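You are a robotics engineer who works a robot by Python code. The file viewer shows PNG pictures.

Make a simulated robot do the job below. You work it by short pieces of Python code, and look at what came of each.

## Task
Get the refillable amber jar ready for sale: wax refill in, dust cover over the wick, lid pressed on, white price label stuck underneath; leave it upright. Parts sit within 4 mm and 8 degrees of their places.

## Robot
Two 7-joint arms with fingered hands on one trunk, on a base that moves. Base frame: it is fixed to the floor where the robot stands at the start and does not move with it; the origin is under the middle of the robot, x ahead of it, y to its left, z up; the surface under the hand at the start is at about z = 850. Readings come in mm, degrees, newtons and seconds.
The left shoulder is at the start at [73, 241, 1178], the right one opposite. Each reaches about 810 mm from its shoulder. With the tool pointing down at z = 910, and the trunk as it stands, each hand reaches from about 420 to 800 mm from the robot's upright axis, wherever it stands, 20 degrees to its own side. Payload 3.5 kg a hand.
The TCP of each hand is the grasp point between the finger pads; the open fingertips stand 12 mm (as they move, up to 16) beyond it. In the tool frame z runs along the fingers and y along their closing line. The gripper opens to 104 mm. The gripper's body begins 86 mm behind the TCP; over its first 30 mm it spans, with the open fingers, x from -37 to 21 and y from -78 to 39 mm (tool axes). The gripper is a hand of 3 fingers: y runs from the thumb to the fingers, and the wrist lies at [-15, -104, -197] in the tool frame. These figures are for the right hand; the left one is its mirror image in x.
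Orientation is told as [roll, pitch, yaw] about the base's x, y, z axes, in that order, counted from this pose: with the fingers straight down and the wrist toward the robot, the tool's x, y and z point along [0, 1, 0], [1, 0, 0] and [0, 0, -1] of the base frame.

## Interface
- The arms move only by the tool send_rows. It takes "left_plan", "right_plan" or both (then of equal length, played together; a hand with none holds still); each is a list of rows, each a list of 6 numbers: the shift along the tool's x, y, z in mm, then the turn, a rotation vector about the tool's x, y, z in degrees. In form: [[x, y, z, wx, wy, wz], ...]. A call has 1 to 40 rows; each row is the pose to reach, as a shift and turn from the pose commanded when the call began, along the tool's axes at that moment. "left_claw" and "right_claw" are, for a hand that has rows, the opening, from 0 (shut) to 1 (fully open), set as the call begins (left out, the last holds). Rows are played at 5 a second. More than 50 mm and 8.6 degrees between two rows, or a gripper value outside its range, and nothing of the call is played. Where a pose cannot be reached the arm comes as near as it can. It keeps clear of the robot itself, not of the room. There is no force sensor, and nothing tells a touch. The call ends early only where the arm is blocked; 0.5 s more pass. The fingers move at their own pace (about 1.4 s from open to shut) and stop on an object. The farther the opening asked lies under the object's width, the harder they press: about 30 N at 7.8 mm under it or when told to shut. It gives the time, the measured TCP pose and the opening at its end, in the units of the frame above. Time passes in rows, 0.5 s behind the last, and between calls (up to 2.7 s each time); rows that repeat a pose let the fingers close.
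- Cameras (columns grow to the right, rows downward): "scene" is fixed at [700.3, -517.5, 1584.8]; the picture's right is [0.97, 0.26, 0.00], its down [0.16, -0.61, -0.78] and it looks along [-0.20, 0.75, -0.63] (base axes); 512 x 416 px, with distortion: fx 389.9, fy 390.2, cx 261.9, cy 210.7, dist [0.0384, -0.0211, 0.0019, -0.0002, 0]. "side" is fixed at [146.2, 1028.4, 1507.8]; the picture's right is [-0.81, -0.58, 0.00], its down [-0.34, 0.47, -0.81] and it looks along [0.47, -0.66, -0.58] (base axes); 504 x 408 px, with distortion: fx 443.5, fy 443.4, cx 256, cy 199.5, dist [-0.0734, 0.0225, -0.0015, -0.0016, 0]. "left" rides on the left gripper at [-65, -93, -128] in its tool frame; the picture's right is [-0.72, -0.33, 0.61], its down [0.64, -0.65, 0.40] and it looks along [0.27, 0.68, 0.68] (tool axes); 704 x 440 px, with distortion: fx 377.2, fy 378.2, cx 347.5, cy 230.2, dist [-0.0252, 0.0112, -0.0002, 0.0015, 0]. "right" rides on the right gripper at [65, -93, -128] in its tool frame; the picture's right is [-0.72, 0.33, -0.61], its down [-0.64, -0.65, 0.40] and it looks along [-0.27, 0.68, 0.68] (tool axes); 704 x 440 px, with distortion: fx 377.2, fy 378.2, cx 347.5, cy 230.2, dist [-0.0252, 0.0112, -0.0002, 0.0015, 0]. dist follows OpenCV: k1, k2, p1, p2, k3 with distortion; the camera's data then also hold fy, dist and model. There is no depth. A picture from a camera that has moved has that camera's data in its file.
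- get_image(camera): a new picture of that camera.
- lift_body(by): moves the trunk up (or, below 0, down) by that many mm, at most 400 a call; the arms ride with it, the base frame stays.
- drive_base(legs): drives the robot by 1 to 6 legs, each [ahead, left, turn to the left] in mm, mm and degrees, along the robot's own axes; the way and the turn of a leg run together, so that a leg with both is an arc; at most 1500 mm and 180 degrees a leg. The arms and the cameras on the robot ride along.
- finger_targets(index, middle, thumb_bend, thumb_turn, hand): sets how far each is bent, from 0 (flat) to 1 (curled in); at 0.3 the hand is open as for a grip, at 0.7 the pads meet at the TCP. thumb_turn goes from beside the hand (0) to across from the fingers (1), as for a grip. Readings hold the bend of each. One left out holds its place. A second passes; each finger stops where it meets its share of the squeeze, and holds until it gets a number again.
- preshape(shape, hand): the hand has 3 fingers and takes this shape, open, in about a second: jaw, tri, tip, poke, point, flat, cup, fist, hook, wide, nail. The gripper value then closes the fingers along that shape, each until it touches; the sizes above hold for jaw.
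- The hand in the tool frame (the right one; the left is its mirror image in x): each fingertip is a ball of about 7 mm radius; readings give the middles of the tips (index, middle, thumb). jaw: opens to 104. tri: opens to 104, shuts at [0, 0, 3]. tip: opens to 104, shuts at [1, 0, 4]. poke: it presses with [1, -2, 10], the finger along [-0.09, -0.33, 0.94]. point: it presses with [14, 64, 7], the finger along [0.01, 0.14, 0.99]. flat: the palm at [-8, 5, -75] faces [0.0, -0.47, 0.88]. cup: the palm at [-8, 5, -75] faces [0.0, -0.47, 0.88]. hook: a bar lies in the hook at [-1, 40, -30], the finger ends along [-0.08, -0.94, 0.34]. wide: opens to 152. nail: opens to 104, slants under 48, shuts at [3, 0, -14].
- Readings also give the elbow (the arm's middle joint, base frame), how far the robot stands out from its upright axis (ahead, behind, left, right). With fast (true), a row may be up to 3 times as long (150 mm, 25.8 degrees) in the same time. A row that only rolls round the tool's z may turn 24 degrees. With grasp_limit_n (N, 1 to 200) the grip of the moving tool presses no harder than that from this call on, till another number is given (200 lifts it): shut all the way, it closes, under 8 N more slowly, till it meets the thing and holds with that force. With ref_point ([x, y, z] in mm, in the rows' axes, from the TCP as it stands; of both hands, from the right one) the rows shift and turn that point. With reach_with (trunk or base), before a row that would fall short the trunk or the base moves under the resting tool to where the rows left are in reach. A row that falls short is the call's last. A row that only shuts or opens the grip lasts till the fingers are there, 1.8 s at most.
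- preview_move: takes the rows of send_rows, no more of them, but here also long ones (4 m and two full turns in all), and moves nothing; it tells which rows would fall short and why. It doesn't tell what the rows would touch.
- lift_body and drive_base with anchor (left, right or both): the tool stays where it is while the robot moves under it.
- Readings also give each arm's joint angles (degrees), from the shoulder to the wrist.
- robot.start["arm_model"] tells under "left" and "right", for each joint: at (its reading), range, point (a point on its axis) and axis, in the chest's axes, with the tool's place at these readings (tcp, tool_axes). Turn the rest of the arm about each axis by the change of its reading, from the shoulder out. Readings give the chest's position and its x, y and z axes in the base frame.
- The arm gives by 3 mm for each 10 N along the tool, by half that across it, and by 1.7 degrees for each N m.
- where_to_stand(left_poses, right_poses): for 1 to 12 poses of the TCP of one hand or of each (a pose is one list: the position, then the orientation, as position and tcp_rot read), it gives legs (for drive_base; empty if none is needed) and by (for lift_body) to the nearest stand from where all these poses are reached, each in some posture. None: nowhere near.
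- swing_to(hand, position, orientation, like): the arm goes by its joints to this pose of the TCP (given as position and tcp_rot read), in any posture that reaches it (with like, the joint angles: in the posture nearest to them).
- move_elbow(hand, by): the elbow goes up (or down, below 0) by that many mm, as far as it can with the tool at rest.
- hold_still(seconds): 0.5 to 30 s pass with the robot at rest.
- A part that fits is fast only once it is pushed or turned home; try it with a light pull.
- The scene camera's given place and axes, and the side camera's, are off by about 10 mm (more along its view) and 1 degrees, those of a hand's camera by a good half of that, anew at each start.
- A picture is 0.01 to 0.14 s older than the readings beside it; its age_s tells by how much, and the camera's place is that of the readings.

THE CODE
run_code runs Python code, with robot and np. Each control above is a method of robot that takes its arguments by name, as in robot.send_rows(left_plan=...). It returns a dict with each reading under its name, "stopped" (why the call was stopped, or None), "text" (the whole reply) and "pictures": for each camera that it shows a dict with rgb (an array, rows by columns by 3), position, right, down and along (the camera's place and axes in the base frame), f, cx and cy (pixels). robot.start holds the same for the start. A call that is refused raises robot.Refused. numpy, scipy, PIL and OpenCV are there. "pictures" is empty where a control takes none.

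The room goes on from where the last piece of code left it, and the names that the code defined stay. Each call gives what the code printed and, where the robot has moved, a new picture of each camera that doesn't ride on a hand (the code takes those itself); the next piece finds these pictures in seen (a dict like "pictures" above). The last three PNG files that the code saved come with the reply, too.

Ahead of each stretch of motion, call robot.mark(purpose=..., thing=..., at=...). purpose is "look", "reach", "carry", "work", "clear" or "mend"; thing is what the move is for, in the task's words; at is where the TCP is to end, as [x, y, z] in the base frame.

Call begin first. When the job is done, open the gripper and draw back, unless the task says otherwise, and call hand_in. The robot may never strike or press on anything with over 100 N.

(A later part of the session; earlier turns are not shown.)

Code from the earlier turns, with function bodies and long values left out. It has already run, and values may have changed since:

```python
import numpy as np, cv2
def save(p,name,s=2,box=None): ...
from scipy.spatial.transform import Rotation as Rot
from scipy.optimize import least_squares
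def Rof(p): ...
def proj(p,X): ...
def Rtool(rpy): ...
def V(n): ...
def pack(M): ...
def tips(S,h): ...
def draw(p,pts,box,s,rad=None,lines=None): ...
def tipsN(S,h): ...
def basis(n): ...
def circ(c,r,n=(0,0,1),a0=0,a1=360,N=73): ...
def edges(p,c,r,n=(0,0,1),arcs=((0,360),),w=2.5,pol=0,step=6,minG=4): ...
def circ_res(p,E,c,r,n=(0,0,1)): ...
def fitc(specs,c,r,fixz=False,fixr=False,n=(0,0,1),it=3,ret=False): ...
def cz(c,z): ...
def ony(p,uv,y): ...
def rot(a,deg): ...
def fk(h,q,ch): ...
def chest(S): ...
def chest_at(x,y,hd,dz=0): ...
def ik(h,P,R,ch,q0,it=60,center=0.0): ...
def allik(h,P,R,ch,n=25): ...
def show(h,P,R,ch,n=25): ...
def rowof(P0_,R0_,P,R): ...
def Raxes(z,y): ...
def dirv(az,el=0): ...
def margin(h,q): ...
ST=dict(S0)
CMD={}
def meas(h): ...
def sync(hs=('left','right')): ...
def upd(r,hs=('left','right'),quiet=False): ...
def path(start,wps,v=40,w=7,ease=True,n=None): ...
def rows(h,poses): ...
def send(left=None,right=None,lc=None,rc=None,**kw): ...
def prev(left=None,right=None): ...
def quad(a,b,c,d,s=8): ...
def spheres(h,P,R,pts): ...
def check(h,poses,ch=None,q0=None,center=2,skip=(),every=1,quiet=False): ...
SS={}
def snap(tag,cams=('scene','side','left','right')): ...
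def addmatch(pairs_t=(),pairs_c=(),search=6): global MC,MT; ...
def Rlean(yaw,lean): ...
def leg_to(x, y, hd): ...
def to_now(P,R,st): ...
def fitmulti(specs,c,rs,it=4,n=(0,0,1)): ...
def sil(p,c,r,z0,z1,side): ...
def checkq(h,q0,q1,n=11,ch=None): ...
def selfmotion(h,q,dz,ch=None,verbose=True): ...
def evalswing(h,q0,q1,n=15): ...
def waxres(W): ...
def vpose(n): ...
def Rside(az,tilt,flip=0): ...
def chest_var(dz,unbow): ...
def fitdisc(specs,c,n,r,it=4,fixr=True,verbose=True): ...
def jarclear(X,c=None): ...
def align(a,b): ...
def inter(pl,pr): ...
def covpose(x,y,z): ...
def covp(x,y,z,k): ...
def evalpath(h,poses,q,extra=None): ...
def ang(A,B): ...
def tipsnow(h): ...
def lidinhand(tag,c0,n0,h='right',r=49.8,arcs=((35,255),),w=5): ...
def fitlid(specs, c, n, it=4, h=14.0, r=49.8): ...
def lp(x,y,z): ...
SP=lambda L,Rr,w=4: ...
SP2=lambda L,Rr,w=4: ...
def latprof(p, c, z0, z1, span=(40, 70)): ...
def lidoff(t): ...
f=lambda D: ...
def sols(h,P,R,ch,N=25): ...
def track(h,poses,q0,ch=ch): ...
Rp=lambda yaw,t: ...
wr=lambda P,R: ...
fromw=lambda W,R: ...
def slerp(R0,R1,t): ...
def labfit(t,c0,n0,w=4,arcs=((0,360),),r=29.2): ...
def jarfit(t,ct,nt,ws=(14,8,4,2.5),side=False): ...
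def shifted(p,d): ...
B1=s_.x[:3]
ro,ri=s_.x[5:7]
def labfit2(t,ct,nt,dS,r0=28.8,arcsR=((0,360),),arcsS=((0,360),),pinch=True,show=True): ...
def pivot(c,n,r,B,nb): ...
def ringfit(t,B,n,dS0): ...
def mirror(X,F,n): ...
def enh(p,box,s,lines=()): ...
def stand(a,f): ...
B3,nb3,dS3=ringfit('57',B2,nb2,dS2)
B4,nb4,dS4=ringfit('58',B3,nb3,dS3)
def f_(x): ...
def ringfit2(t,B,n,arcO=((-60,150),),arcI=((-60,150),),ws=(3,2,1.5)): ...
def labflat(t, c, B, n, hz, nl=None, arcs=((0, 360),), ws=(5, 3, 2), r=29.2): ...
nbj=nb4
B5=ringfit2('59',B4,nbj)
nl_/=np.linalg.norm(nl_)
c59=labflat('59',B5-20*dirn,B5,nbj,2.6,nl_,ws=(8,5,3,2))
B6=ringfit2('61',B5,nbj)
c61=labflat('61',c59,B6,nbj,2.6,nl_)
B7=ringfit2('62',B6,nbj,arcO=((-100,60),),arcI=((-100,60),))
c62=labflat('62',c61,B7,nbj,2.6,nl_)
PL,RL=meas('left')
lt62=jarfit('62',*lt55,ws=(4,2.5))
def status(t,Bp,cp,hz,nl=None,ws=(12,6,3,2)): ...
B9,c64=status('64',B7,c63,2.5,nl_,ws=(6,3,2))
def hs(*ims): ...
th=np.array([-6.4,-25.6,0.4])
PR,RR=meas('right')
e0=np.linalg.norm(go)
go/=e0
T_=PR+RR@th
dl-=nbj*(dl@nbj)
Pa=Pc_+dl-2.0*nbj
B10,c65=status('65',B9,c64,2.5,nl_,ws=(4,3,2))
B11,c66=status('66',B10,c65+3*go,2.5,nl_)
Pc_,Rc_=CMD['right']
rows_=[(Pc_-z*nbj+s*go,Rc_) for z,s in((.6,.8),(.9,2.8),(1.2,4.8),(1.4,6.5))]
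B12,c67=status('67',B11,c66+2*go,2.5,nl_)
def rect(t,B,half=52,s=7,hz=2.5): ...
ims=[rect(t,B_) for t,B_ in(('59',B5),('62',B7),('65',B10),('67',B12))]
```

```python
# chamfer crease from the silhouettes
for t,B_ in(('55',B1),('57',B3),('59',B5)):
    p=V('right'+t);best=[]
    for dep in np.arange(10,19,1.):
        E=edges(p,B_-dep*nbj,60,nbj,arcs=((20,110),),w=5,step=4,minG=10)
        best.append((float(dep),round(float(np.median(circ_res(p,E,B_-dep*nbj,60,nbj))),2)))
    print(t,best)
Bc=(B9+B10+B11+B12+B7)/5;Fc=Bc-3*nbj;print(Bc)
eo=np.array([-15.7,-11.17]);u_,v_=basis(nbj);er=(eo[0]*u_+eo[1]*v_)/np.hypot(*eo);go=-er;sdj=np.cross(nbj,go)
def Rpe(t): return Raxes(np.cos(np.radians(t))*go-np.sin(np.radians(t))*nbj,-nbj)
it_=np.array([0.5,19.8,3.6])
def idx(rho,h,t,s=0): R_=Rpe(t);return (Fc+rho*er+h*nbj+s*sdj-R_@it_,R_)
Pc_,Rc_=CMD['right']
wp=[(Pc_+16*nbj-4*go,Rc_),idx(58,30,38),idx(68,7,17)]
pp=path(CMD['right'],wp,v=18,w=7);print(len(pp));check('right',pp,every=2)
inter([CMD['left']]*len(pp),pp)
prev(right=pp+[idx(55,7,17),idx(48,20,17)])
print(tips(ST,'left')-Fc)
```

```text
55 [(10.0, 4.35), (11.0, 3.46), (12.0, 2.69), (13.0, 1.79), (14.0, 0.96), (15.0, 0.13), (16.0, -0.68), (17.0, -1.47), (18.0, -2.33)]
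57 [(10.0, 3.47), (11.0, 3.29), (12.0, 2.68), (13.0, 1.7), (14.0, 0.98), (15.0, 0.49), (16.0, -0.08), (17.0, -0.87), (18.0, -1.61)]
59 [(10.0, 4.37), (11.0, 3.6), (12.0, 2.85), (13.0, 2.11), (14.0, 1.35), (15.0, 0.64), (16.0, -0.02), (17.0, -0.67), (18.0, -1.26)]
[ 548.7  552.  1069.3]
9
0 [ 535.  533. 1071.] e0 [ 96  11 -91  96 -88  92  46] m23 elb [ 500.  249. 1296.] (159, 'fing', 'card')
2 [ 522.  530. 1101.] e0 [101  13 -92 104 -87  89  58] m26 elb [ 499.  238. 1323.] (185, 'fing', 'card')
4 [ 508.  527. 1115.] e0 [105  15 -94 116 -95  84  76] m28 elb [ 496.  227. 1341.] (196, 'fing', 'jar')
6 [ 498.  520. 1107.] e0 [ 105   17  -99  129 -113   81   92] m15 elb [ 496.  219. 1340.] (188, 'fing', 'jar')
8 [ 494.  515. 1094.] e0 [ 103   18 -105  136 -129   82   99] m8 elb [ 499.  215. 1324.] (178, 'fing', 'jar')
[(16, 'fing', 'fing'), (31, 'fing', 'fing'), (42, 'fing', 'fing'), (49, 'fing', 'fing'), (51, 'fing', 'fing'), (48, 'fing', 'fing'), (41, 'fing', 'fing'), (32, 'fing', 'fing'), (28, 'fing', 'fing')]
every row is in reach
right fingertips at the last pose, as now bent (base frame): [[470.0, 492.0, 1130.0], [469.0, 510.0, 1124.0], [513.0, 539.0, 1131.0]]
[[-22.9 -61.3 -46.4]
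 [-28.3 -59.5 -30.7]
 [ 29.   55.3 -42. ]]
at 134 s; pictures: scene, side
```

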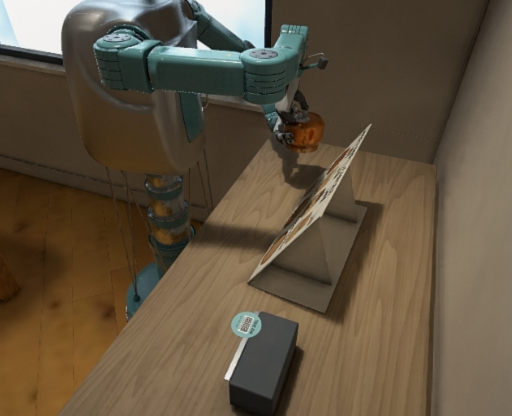

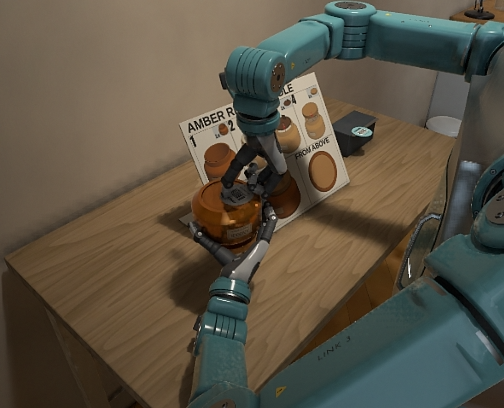

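```python
P_s=idx(66,7,17)
robot.mark(purpose='mend',thing='white price label (peel it off; it stuck off centre)',at=P_s[0].tolist())
Pc_,Rc_=CMD['right']
send(right=[(Pc_+12*nbj-1*go,Rc_),(Pc_+30*nbj-8*go,rot(sdj,-3)@Rc_)])
pp=path(CMD['right'],[idx(58,32,36),idx(66,16,21),P_s],v=18,w=7.5)
send(right=pp,rc=0.26)
snap(68)
print(tipsnow('right'))
save(V('right68'),'a.png',2)
save(hs(draw(shifted(V('side68'),dS4),tips(ST,'right'),(215,150,305,230),10,rad=7),draw(V('scene68'),tips(ST,'right'),(262,88,322,141),15.1,rad=7)),'b.png',1)
```

```text
t 134.4 stopped None base [102.7, 448.0, 10.8] chest [133.3, 455.8, 1288.5]
  right [531.2, 529.6, 1092.2] [3.3, 37.0, -128.4] w 48.6 tips [[5.5, -6.0, -58.4], [-9.3, -4.0, -47.0], [-6.9, -26.1, 0.8]] q [96.9, 13.2, -88.3, 100.7, -88.7, 93.8, 48.6] elb [499.6, 241.2, 1301.0]
  err right [ 1.1 -1.   0.2] [ 0.  0. -0.]
t 136.2 stopped None base [102.7, 448.0, 10.8] chest [133.4, 455.8, 1288.5]
  right [496.1, 516.5, 1094.2] [9.4, 72.1, -135.9] w 25.2 tips [[0.5, 20.0, 4.4], [-9.2, -3.4, -47.7], [-0.2, -20.9, 2.9]] q [94.7, 19.0, -98.4, 135.5, -130.6, 88.8, 93.8] elb [500.5, 208.6, 1285.3]
  err right [-0.  -0.2  0.1] [ 0.  -0.1 -0.3]
[[  1.3  20.1   3.3]
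 [ -7.9  -2.  -47.2]
 [  0.6 -20.7   2.5]]
at 136 s; pictures: scene, side, a.png, b.png
```

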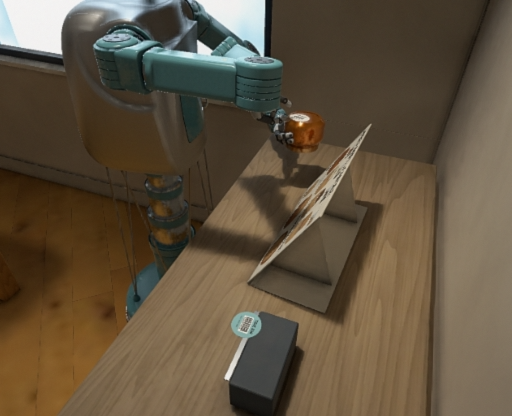

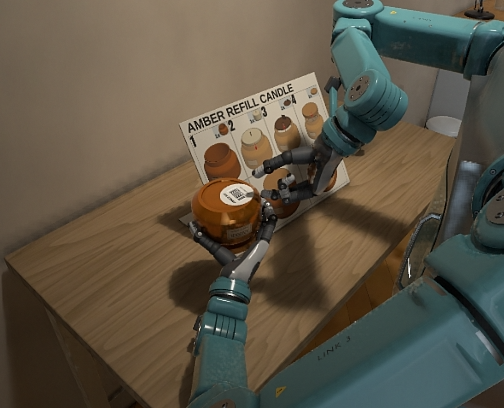

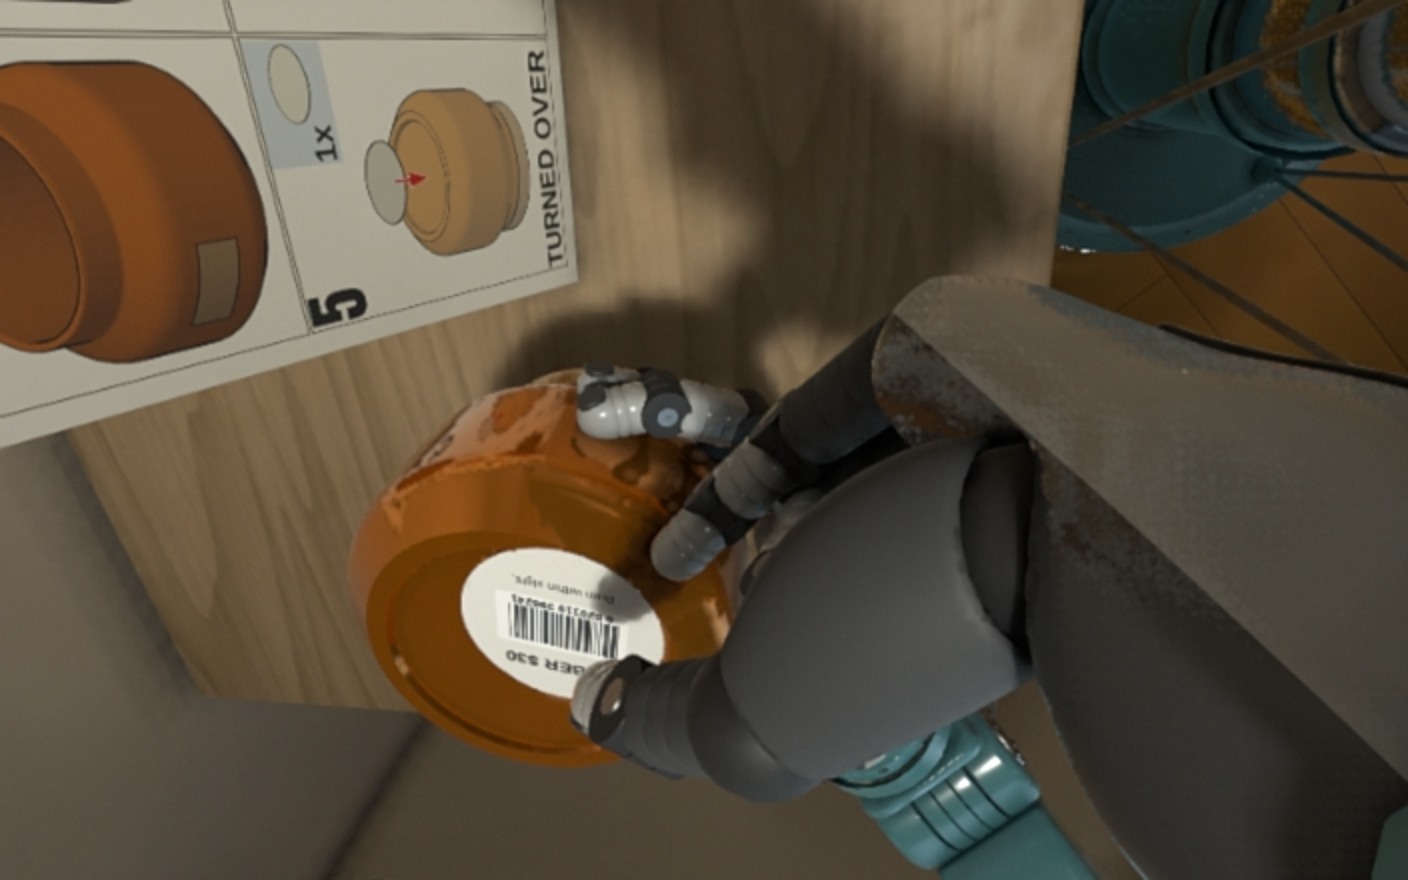

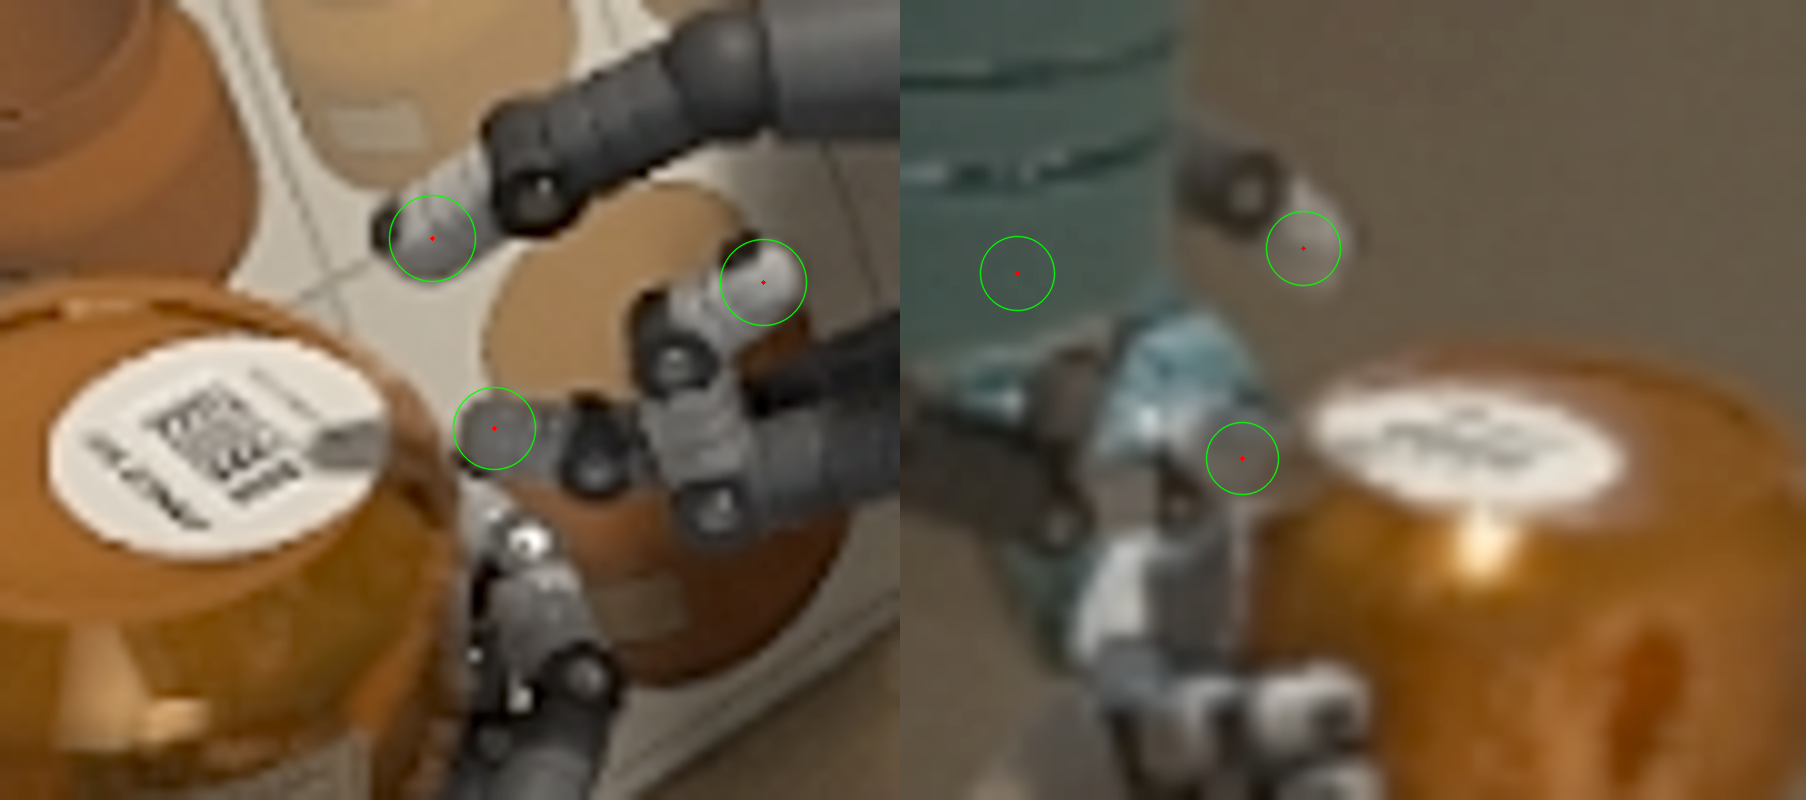

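```python
def status2(t,Bp,cp,ws=(5,3,2),hz=2.6,nl=nl_,pic=True):
    p1=V('right'+t)
    B=ringfit2(t,Bp,nbj,arcO=((-110,100),),arcI=((-60,60),),ws=(4,2,1.5))
    c=labflat(t,cp,B,nbj,hz,nl,ws=ws)
    S_=SS[t];P_=np.array(S_['right_position']);R_=Rtool(S_['right_tcp_rot']);T=P_+R_@np.array(S_['right_fingertips'][0]);F=B-3*nbj
    print('index rho %.1f h %.1f side %.1f'%((T-F)@er,(T-F)@nbj,(T-F)@sdj),S_['right_fingertips'][0],'left',S_['left_position'],S_['left_tcp_rot'])
    if pic:
        save(draw(p1,None,(170,210,410,400),5.5),'a.png',1)
        save(hs(draw(V('side'+t),None,(205,160,285,225),11),draw(V('scene'+t),None,(272,95,322,140),15.9)),'b.png',1)
    return B,c,T
B13,c68,T68=status2('68',Bc,Fc+19.3*er+2.6*nbj,pic=False)
print('kin',(T68-Fc)@er,(T68-Fc)@nbj)
F13=(B13-3*nbj)*.6+Fc*.4
rho0,h0,s0=(T68-F13)@er,(T68-F13)@nbj,(T68-F13)@sdj;print(rho0,h0,s0)
Pc0,Rpe_=CMD['right'][0].copy(),CMD['right'][1].copy()
at=lambda rho,h:(Pc0+(rho-rho0)*er+(h-h0)*nbj-s0*sdj,Rpe_)
rows_=[at(60,5),at(56,5),at(54,6.5),at(52,9),at(51,12),at(50.5,15)]
robot.mark(purpose='mend',thing='white price label (peel it off; it stuck off centre)',at=rows_[-1][0].tolist())
send(right=rows_)
snap(69)
B14,c69,T69=status2('69',B13,c68)
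lt69=jarfit('69',*lt62,ws=(6,4,2.5))
```

```text
ring [552.09, 555.64, 1065.06] [66, 36] med 0.19
label off centre [-16.81, -10.56] |19.8| r 29.88 75 med 0.15
index rho 70.3 h 10.8 side -1.3 [0.5, 20.0, 4.4] left [551.3, 549.2, 1026.4] [114.2, -0.4, -115.2]
kin 65.37668659916294 6.678265980919174
68.33254653810484 9.171419057000822 -0.843778262503165
t 137.8 stopped None base [102.7, 448.0, 10.8] chest [133.1, 457.2, 1288.0]
  right [511.3, 527.4, 1099.4] [9.5, 72.0, -135.7] w 25.2 tips [[0.7, 22.2, 3.8], [-9.7, -4.5, -46.1], [-0.2, -20.9, 2.9]] q [95.9, 18.6, -98.0, 131.6, -129.0, 86.2, 91.1] elb [498.9, 208.9, 1295.0]
  err right [ 1.3 -0.6 -0.2] [-0.1 -0.  -0.2]
ring [549.11, 552.76, 1066.5] [61, 37] med 0.10
label off centre [-11.32, -5.77] |12.7| r 29.13 57 med 0.29
index rho 48.8 h 13.0 side -1.1 [0.7, 22.2, 3.8] left [551.1, 549.0, 1026.5] [114.2, -0.4, -115.2]
top [549.29, 546.37, 975.45] tilt [0.64, -3.91] bottom [549.13, 547.32, 989.42] [81] med 0.43
  lid in tool [-46.37, 2.8, -21.41] [-0.926, 0.05, -0.373]
at 138 s; pictures: scene, side, a.png, b.png
```

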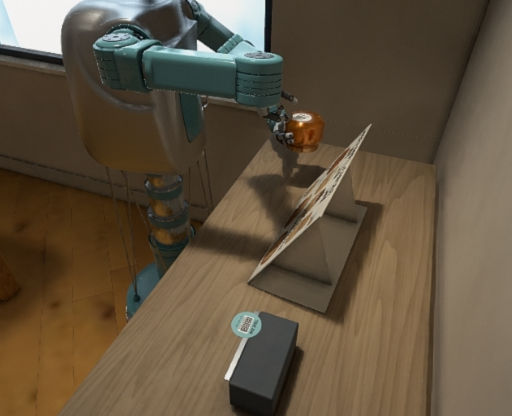

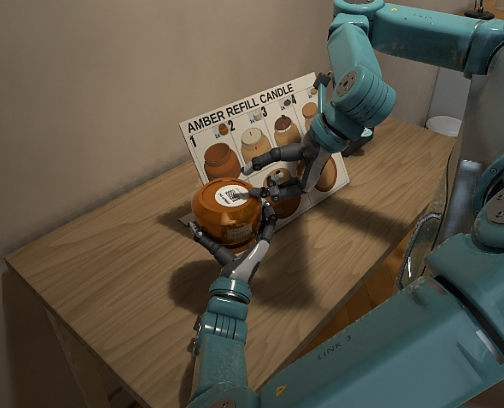

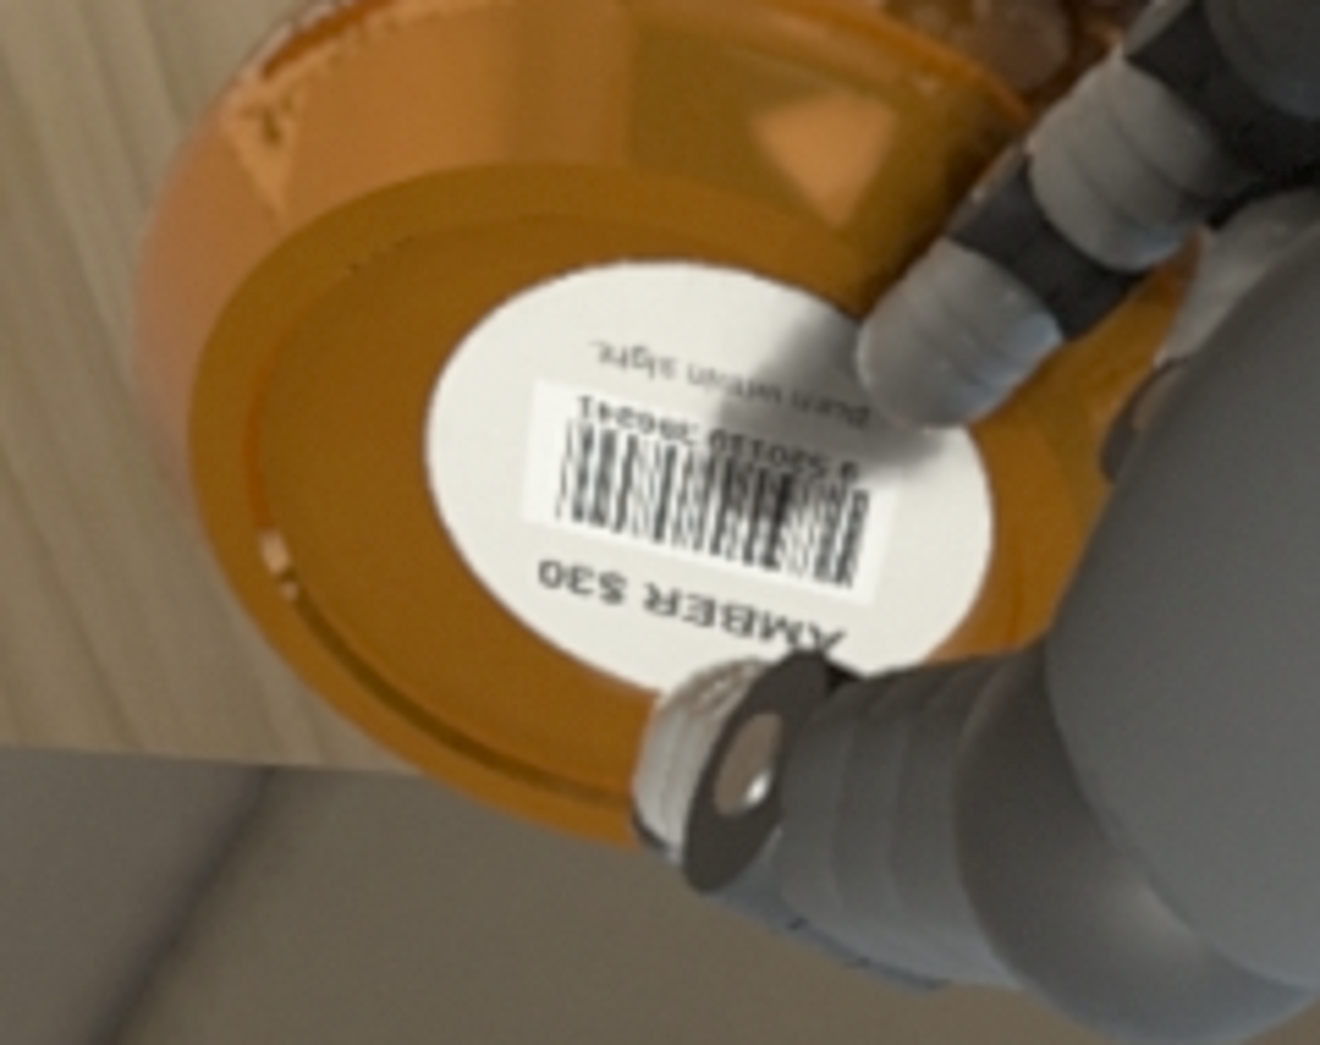

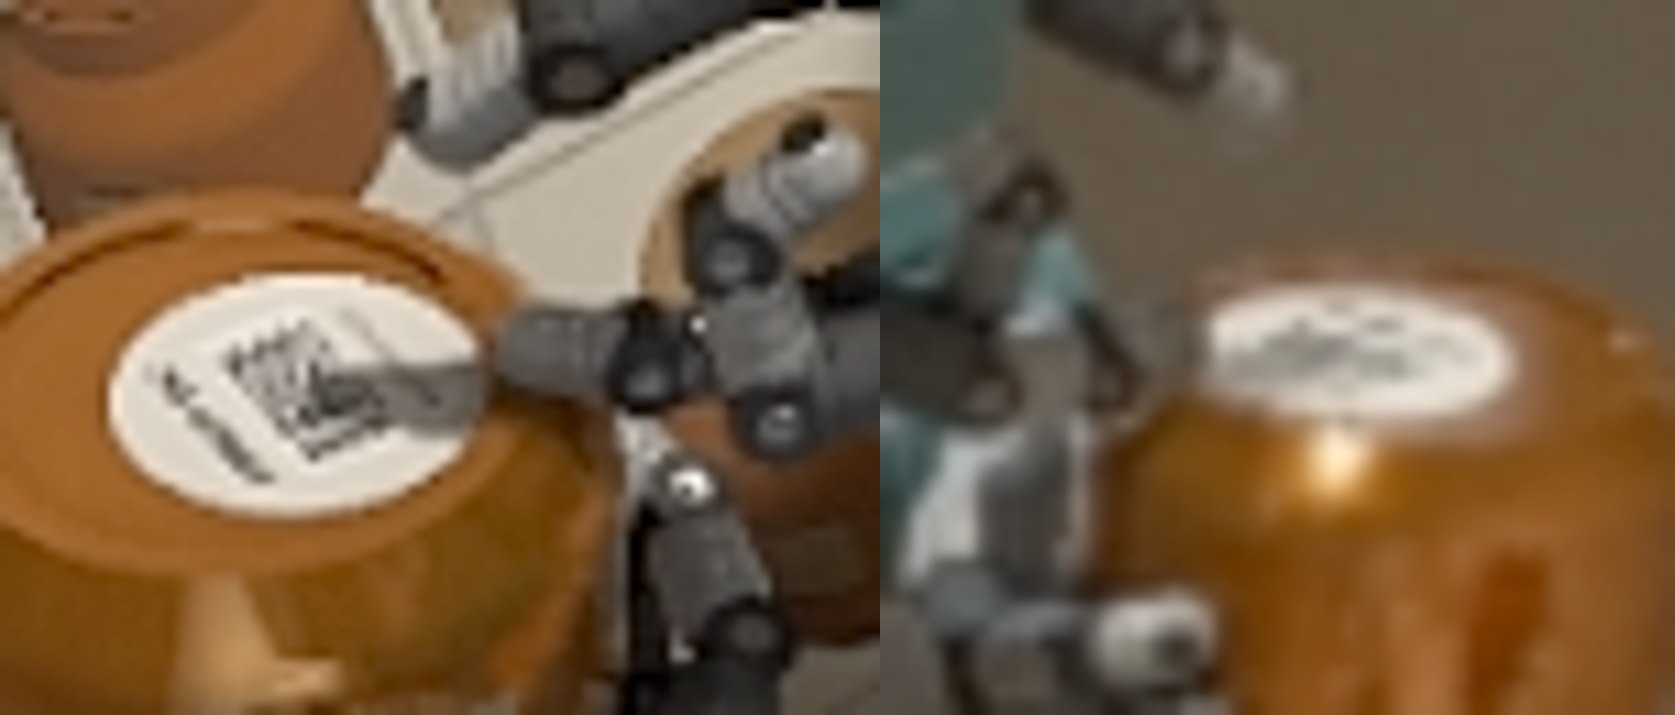

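```python
def both(t,B,c,n,nb_=None,dS0=dS4,arcsR=((0,360),),free=True,r=29.2,pol=-1):
    nb_=nbj if nb_ is None else nb_
    p1=V('right'+t);p2=V('side'+t);B_0=B.copy();d=np.array(dS0,float);u,v=basis(nb_)
    for w in(3,2,1.5):
        q=shifted(p2,d)
        ER=[(0,ro,edges(p1,B,ro,nb_,arcs=((-130,100),),w=w,step=3,minG=5)),(0,ri,edges(p1,B,ri,nb_,arcs=((-80,70),),w=w,step=3,minG=3)),(1,ro,edges(q,B,ro,nb_,arcs=((-20,180),),w=min(w,2),step=5,minG=5))]
        EL=[(0,edges(p1,c,r,n,arcs=arcsR,w=w+1,step=4,pol=pol,minG=18)),(1,edges(q,c,r,n,w=w,step=6,pol=pol,minG=18))]
        def f(x):
            m=n+(x[6]*u+x[7]*v)/57.3;m=m/np.linalg.norm(m);qq=shifted(p2,x[8:10]);P=[p1,qq]
            return np.concatenate([circ_res(P[k],E,x[:3],r_,nb_) for k,r_,E in ER if len(E)]+[circ_res(P[k],E,x[3:6],x[10],m) for k,E in EL if len(E)]+[(x[8:10]-dS0)/.7*1.5,(x[:3]-B_0)/1.5*1.5,[(x[10]-29.2)/.15*1.5]])
        s=least_squares(f,np.r_[B,c,0,0,d,r],loss='cauchy',f_scale=.4);B=s.x[:3];c=s.x[3:6];n=n+(s.x[6]*u+s.x[7]*v)/57.3;n=n/np.linalg.norm(n);d=s.x[8:10];r=s.x[10]
    o=c-(B-3*nb_)
    print(t,'ring',np.round(B,1).tolist(),'label off',np.round([o@u,o@v],2).tolist(),'|%.1f|'%np.hypot(o@u,o@v),'top h %.1f'%(o@nb_),'tilt',np.round(np.array([n@u,n@v])*57.3,1).tolist(),'r %.2f'%r,'dS',np.round(d,1).tolist(),[len(e[-1]) for e in ER+EL],'med %.2f'%np.median(np.abs(s.fun)))
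    return B,c,n,d
_=both('68',Bc,Fc+19.3*er+2.6*nbj,nl_)
B14,c69,n69,d69=both('69',Bc,c69+(Bc-B14),nbj)
save(draw(V('right69'),None,(170,210,410,400),5.5,lines=[circ(c69,29.2,n69),circ(B14,ro,nbj),circ(B14,ri,nbj),circ(B14-2*nbj,29.2,nbj)]),'a.png',1)
save(draw(shifted(V('side69'),d69),None,(190,160,275,225),14,lines=[circ(c69,29.2,n69),circ(B14,ro,nbj),circ(B14,ri,nbj)]),'b.png',1)
```

```text
68 ring [550.7, 554.7, 1066.5] label off [-16.78, -11.8] |20.5| top h 3.7 tilt [2.3, 2.6] r 29.34 dS [0.9, -1.9] [74, 46, 38, 75, 60] med 0.18
69 ring [548.6, 552.4, 1067.1] label off [-10.39, -4.87] |11.5| top h 2.4 tilt [-0.0, 0.7] r 29.20 dS [-0.3, -1.6] [69, 47, 39, 75, 59] med 0.11
at 138 s; pictures: a.png, b.png
```

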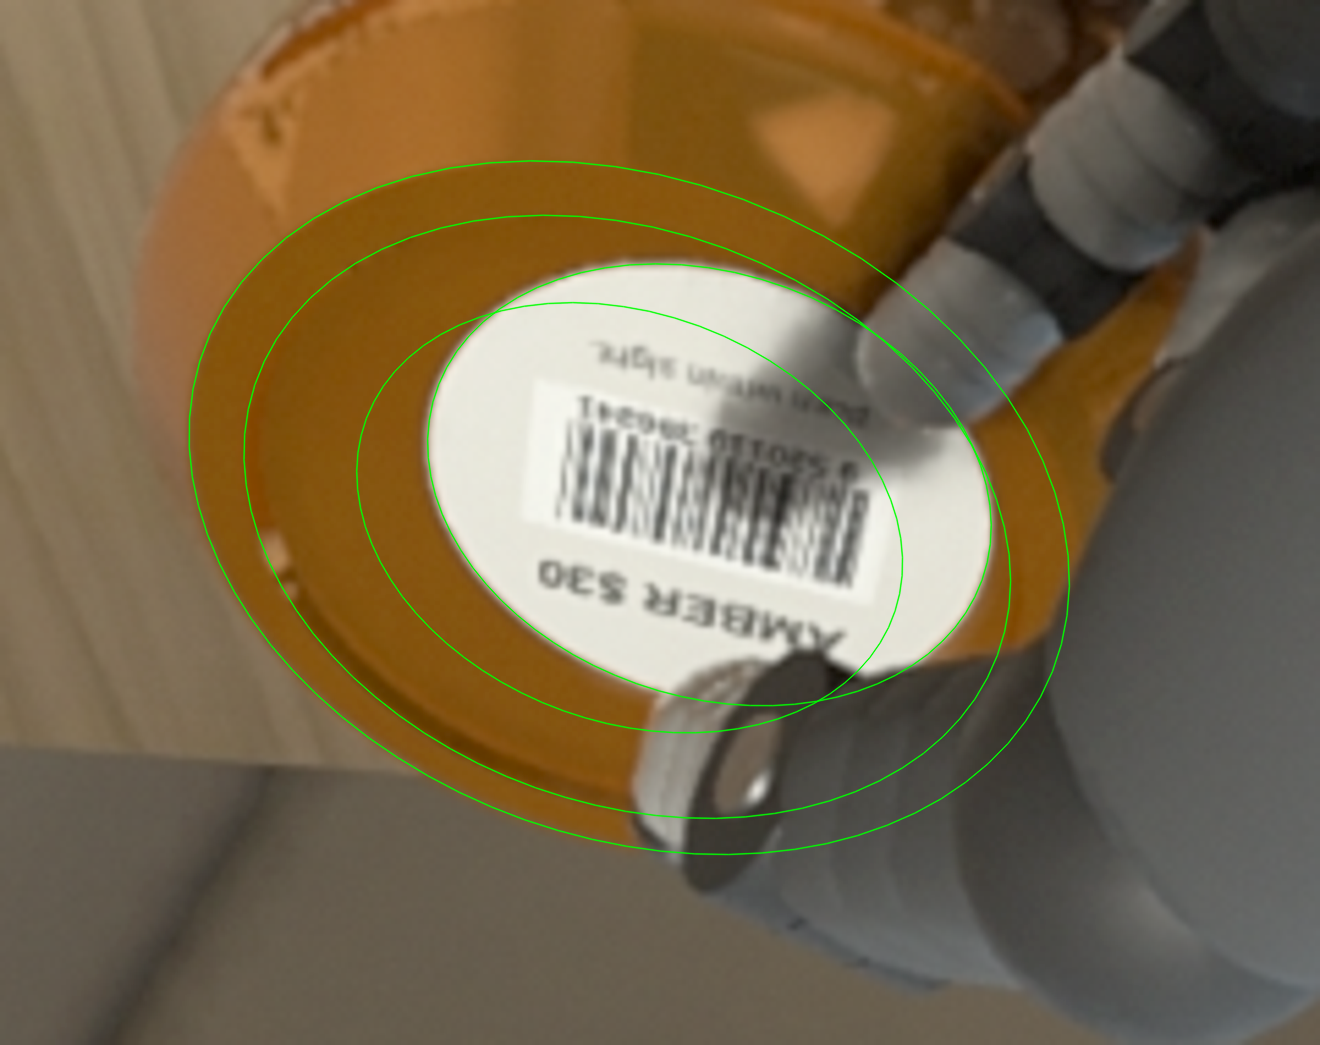

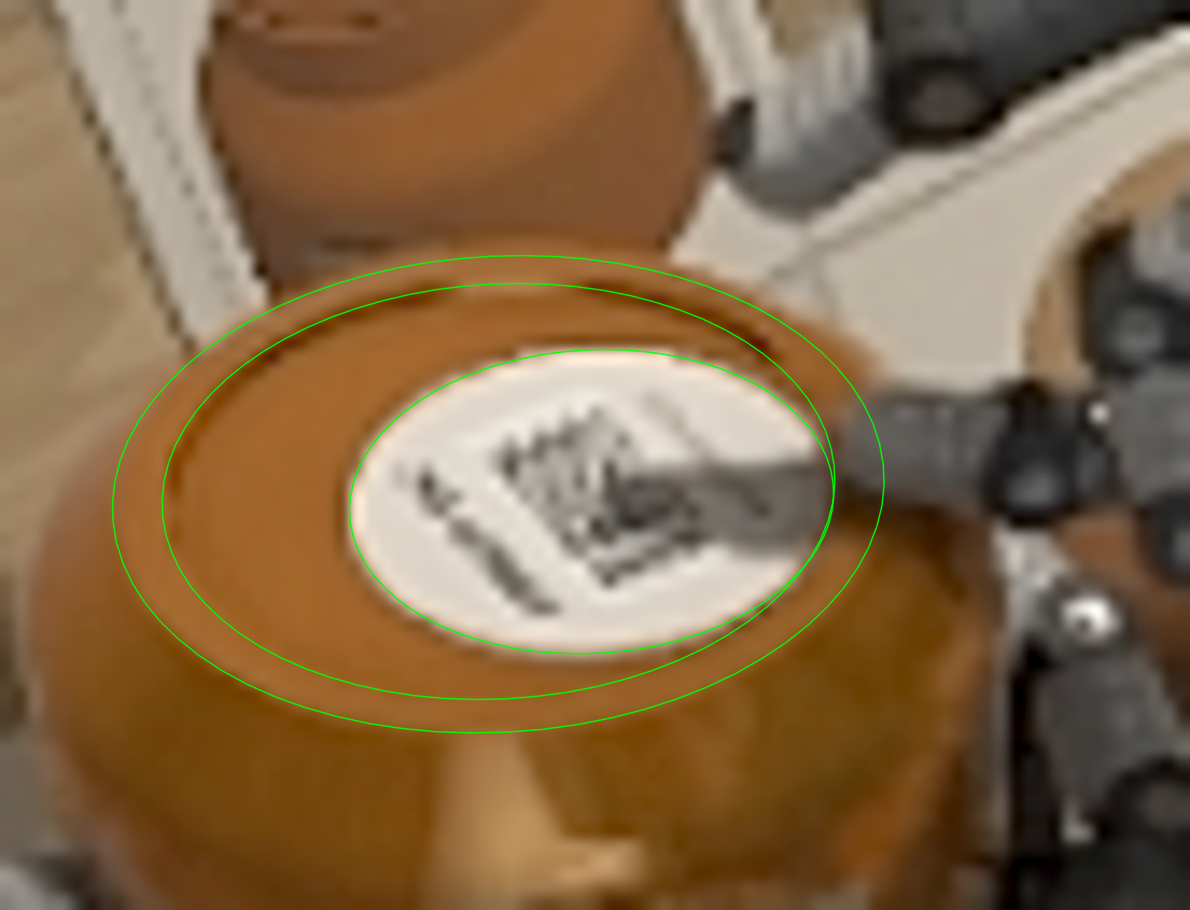

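```python
def fall(mu,th0=60.4,slope=2.,r=29.2e-3):
    g=9.81;gx=g*np.sin(np.radians(slope));gz=g*np.cos(np.radians(slope));I=r*r/4
    th=np.radians(th0);w=0;x=-r*np.cos(th);vx=0;dt=2e-5;x00=-r
    while th>np.radians(3.5):
        s,c=np.sin(th),np.cos(th);vf=vx-r*s*w
        # unknown al,N,f ; f along +x at the foot
        def sol(mode):
            A=np.array([[r*c,-1,0],[I,r*c,-r*s],[0,0,0.]]);b=np.array([r*s*w*w-gz,0,0.])
            if mode==0: A[2]=[-r*s,0,1];b[2]=r*c*w*w-gx-vf/dt*.5
            else: A[2]=[0,-mode*mu,1]
            return np.linalg.solve(A,b)
        al,N,f=sol(0)
        if abs(f)>mu*N: al,N,f=sol(np.sign(f))
        vx+=(f+gx)*dt;w+=al*dt;x+=vx*dt;th+=w*dt
    vz=-r*w;v2=np.sign(vx)*max(0,abs(vx)-mu*vz)
    return round((x-x00+np.sign(v2)*v2*v2/2/mu/g)*1e3,1)
print([(mu,fall(mu)) for mu in(.15,.2,.25,.3,.35,.4,.5,.7,1.)])
# the jar's pose now
PL,RL=meas('left');nb_k=-(RL@lt69[1]);print('normal by lid',np.round(nb_k*57.3,1),'used',np.round(nbj*57.3,1))
nJ=nbj*.5+nb_k*.5;nJ/=np.linalg.norm(nJ);BJ=np.array([548.6,552.3,1068.2]);FJ=BJ-2.7*nJ
gs=dirv(25.2);gs=gs-nJ*(gs@nJ);gs/=np.linalg.norm(gs);ss=np.cross(nJ,gs)
Sp=FJ+32.6*gs
for yw in(85,100,115):
    for t in(45,55):
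        R_=Rp(yw,t);P_=Sp+9*nJ-R_@it_
        pp=path(CMD['right'],[(CMD['right'][0]+[5,0,28],rot([0,0,1],8)@Rp(35,24)),(P_+[0,0,22],R_),(P_,R_)],v=20,w=8)
        q,mm,ee,pts=track('right',pp,ST['right_joint angles'],chest(ST));print(yw,t,len(pp),np.round(q).astype(int),round(mm),round(ee,1),np.round(pts[3]))
```

```text
Traceback (most recent call last):
  File "code128", line 17, in <module>
    print([(mu,fall(mu)) for mu in(.15,.2,.25,.3,.35,.4,.5,.7,1.)])
               ~~~~^^^^
  File "code128", line 13, in fall
    if abs(f)>mu*N: al,N,f=sol(np.sign(f))
                           ~~~^^^^^^^^^^^^
  File "code128", line 11, in sol
    return np.linalg.solve(A,b)
           ~~~~~~~~~~~~~~~^^^^^
<run_path>.BrokenOff: this piece has run for an hour
at 138 s; pictures: none, as the robot has not moved
```

```python
PL,RL=meas('left');nb_k=-(RL@lt69[1]);print('normal by lid',np.round(nb_k*57.3,1),'used',np.round(nbj*57.3,1))
nJ=nbj*.5+nb_k*.5;nJ/=np.linalg.norm(nJ);BJ=np.array([548.6,552.3,1068.2]);FJ=BJ-2.7*nJ
gs=dirv(25.2);gs=gs-nJ*(gs@nJ);gs/=np.linalg.norm(gs);ss=np.cross(nJ,gs)
Sp=FJ+32.6*gs
for yw in(85,100,115):
    for t in(45,55):
        R_=Rp(yw,t);P_=Sp+9*nJ-R_@it_
        pp=path(CMD['right'],[(CMD['right'][0]+[5,0,28],rot([0,0,1],8)@Rp(35,24)),(P_+[0,0,22],R_),(P_,R_)],v=20,w=8)
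        q,mm,ee,pts=track('right',pp,ST['right_joint angles'],chest(ST));print(yw,t,len(pp),np.round(q).astype(int),round(mm),round(ee,1),np.round(pts[3]))
```

```text
normal by lid [-0.6  3.9 57.2] used [-1.1  2.8 57.2]
85 45 10 [100  13 -95  86 -84  79  -1] 13 0.0 [ 499.  241. 1317.]
85 55 11 [103   5 -98  76 -80  87  -4] 12 0.0 [ 492.  284. 1329.]
100 45 12 [100  13 -95  83 -81  80 -20] 13 0.0 [ 499.  240. 1314.]
100 55 13 [103   5 -98  76 -80  87 -19] 12 0.0 [ 492.  281. 1329.]
115 45 14 [ 99  12 -94  79 -80  81 -38] 13 0.0 [ 499.  245. 1312.]
115 55 14 [103   6 -98  76 -81  87 -35] 13 0.0 [ 493.  279. 1329.]
at 138 s; pictures: none, as the robot has not moved
```

```python
import math
def fall(mu,th0=60.4,slope=2.,r=29.2e-3):
    g=9.81;gx=g*math.sin(math.radians(slope));gz=g*math.cos(math.radians(slope));I=r*r/4
    th=math.radians(th0);w=0;x=-r*math.cos(th);vx=0;dt=2e-4
    for k in range(2500):
        if th<math.radians(3.5): break
        s,c=math.sin(th),math.cos(th);vf=vx-r*s*w
        def sol(mode):
            A=np.array([[r*c,-1,0],[I,r*c,r*s],[0,0,0.]]);b=np.array([r*s*w*w-gz,0,0.])
            if mode==0: A[2]=[-r*s,0,1];b[2]=r*c*w*w-gx-vf/dt*.5
            else: A[2]=[0,-mode*mu,1]
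            return np.linalg.solve(A,b)
        al,N,f=sol(0)
        if abs(f)>mu*N: al,N,f=sol(np.sign(f))
        vx+=(f+gx)*dt;w+=al*dt;x+=vx*dt;th+=w*dt
    vz=-r*w;v2=np.sign(vx)*max(0,abs(vx)-mu*vz)
    return round(float(x+r+np.sign(v2)*v2*v2/2/mu/g)*1e3,1)
print([(mu,fall(mu)) for mu in(.15,.2,.25,.3,.35,.4,.5,.7,1.)])
def Rpj(yw,t,n=None):
    n=nJ if n is None else n;hd=dirv(yw);hd=hd-n*(hd@n);hd/=np.linalg.norm(hd)
    return Raxes(np.cos(np.radians(t))*hd-np.sin(np.radians(t))*n,-n)
Rst=Rpj(105,52);Pst=Sp+9*nJ-Rst@it_
pp=path(CMD['right'],[(CMD['right'][0]+[6,3,24],rot([0,0,1],10)@Rp(35,23)),(Pst+[-12,-4,32],rot([0,0,1],-22)@Rpj(105,45)),(Pst+7*nJ,Rst)],v=20,w=8.2)
print(len(pp));check('right',pp,every=3);inter([CMD['left']]*len(pp),pp)
for P_,R_ in pp[::2]:
    T=P_+R_@it_-FJ;M=P_+R_@[-11,33,-29]-FJ;print('idx h %.0f r %.0f | midPIP h %.0f r %.0f'%(T@nJ,np.linalg.norm(T-nJ*(T@nJ)),M@nJ,np.linalg.norm(M-nJ*(M@nJ))))
PL0,RL0=CMD['left'][0].copy(),CMD['left'][1].copy();piv=Sp+4*nJ
def tiltQ(th):
    nt=np.cos(np.radians(th))*np.array([0,0,1.])+np.sin(np.radians(th))*dirv(25.2)
    q0=Rot.align_vectors([[0,0,1]],[nJ])[0].as_matrix();return rot(dirv(115.2),th)@q0
def Lt(th): Q=tiltQ(th);return (piv+Q@(PL0-piv),Q@RL0)
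print(np.round(tiltQ(30)@nJ,3),np.round(tiltQ(30)@gs,3))
pl=[Lt(a) for a in(8,16,24,32,40,48,55)];check('left',pl,skip=('jar',));inter(pl,[(Pst,Rst)]*len(pl))
prev(left=[CMD['left']]*len(pp)+pl,right=pp+[(Pst,Rst)]*len(pl))
```

```text
[(0.15, 13.8), (0.2, 12.7), (0.25, 11.4), (0.3, 9.8), (0.35, 7.7), (0.4, 4.7), (0.5, -0.8), (0.7, -1.1), (1.0, -1.0)]
12
0 [ 512.  529. 1110.] e0 [  98   21  -96  132 -124   82   86] m12 elb [ 499.  198. 1302.] (175, 'fing', 'jar')
3 [ 530.  544. 1123.] e0 [ 102   25  -93  118 -100   72   50] m26 elb [ 495.  177. 1324.] (173, 'fing', 'card')
6 [ 554.  570. 1122.] e0 [104  15 -93  95 -83  80  16] m35 elb [ 497.  230. 1336.] (152, 'fing', 'card')
9 [ 570.  580. 1108.] e0 [104   7 -96  79 -79  87 -14] m28 elb [ 493.  271. 1336.] (124, 'fing', 'card')
11 [ 574.  581. 1095.] e0 [104   5 -98  76 -80  88 -25] m27 elb [ 492.  282. 1332.] (111, 'fing', 'card')
[(27, 'fing', 'fing'), (41, 'fing', 'fing'), (41, 'fing', 'fing'), (42, 'fing', 'fing'), (44, 'fing', 'fing'), (49, 'fing', 'fing'), (55, 'fing', 'fing'), (61, 'fing', 'fing'), (65, 'fing', 'fing'), (65, 'fing', 'fing'), (65, 'fing', 'fing'), (65, 'fing', 'fing')]
idx h 23 r 47 | midPIP h 21 r 84
idx h 38 r 37 | midPIP h 40 r 74
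idx h 39 r 16 | midPIP h 46 r 52
idx h 40 r 6 | midPIP h 52 r 29
idx h 36 r 21 | midPIP h 52 r 22
idx h 19 r 31 | midPIP h 37 r 30
[0.5 0.2 0.9] [ 0.8  0.4 -0.5]
0 [ 546.  548. 1028.] e0 [  51   41  -93   95 -141  -42   95] m23 elb [ 252.  903. 1118.] (48, 'cam', 'table')
1 [ 541.  546. 1034.] e0 [  52   42  -94  100 -135  -39   97] m29 elb [ 248.  910. 1122.] (54, 'cam', 'table')
2 [ 537.  544. 1040.] e0 [  52   44  -93  104 -130  -36   99] m34 elb [ 244.  915. 1126.] (63, 'cam', 'table')
3 [ 534.  542. 1047.] e0 [  52   45  -92  109 -123  -33  101] m35 elb [ 240.  921. 1130.] (75, 'cam', 'table')
4 [ 531.  541. 1054.] e0 [  52   47  -91  112 -117  -29  103] m32 elb [ 236.  925. 1134.] (89, 'cam', 'table')
5 [ 530.  541. 1061.] e0 [  52   48  -88  116 -110  -25  104] m28 elb [ 232.  929. 1136.] (105, 'cam', 'table')
6 [ 529.  540. 1068.] e0 [  51   49  -86  118 -102  -22  104] m26 elb [ 229.  932. 1138.] (120, 'cam', 'table')
[(59, 'fing', 'fing'), (56, 'fing', 'fing'), (54, 'fing', 'fing'), (52, 'fing', 'fing'), (50, 'fing', 'fing'), (48, 'fing', 'fing'), (45, 'fing', 'fing')]
every row is in reach
left fingertips at the last pose, as now bent (base frame): [[513.0, 487.0, 1103.0], [523.0, 495.0, 1116.0], [537.0, 591.0, 1032.0]]
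right fingertips at the last pose, as now bent (base frame): [[578.0, 564.0, 1072.0], [571.0, 554.0, 1129.0], [569.0, 597.0, 1098.0]]
at 138 s; pictures: scene, side
```

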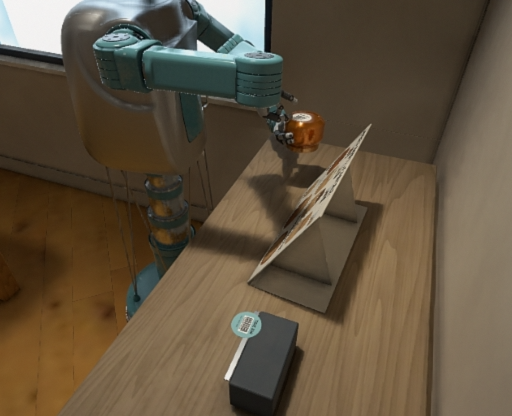

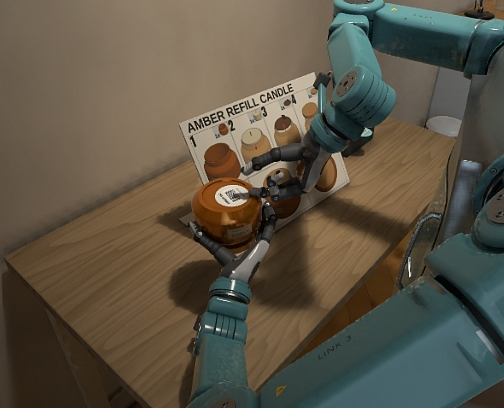

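```python
n15=tiltQ(15)@nJ
Rst=Rpj(110,53,n15);it_=np.array([0.7,21.5,3.8]);Pst=Sp+9*nJ-Rst@it_
pp=path(CMD['right'],[(CMD['right'][0]+[6,3,24],rot([0,0,1],10)@Rp(35,23)),(Pst+[-12,-4,32],rot([0,0,1],-22)@slerp(Rpj(110,45),Rst,.6)),(Pst+7*nJ,Rst)],v=20,w=8.2)
print(len(pp));check('right',pp,every=4)
r_=prev(right=pp+[(Pst,Rst)])
robot.mark(purpose='mend',thing='white price label (index as a stop for it)',at=Pst.tolist())
send(right=pp)
snap(70)
print(tipsnow('right'))
save(V('right70'),'a.png',2)
save(hs(draw(shifted(V('side70'),dS4),tips(ST,'right'),(175,140,275,225),10,rad=7),draw(V('scene70'),tips(ST,'right'),(278,88,335,141),16,rad=7)),'b.png',1)
```

```text
13
0 [ 512.  529. 1110.] e0 [  98   21  -96  132 -124   82   86] m12 elb [ 499.  198. 1302.] (175, 'fing', 'jar')
4 [ 536.  550. 1123.] e0 [102  24 -92 111 -90  73  36] m33 elb [ 495.  184. 1326.] (169, 'fing', 'card')
8 [ 563.  577. 1122.] e0 [103   8 -93  75 -72  91  -8] m24 elb [ 494.  269. 1332.] (142, 'fing', 'card')
12 [ 576.  582. 1096.] e0 [100  -4 -97  50 -71 100 -45] m15 elb [ 480.  330. 1316.] (108, 'fing', 'card')
every row is in reach
right fingertips at the last pose, as now bent (base frame): [[577.0, 565.0, 1074.0], [586.0, 559.0, 1131.0], [572.0, 599.0, 1099.0]]
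t 140.9 stopped None base [102.7, 448.0, 10.8] chest [133.2, 457.0, 1288.0]
  right [576.1, 581.3, 1095.8] [-18.3, 34.3, -80.8] w 25.3 tips [[-0.5, 20.5, 4.9], [-9.7, -4.5, -46.1], [-0.2, -20.9, 2.9]] q [97.6, -4.0, -90.8, 49.8, -76.8, 103.0, -44.3] elb [480.0, 329.1, 1302.6]
  err right [ 0.3 -1.1 -0.6] [ 0.   0.1 -0.2]
[[ -0.4  22.2   3.8]
 [ -9.2  -3.  -47.9]
 [ -0.2 -20.3   2.3]]
at 141 s; pictures: scene, side, a.png, b.png
```

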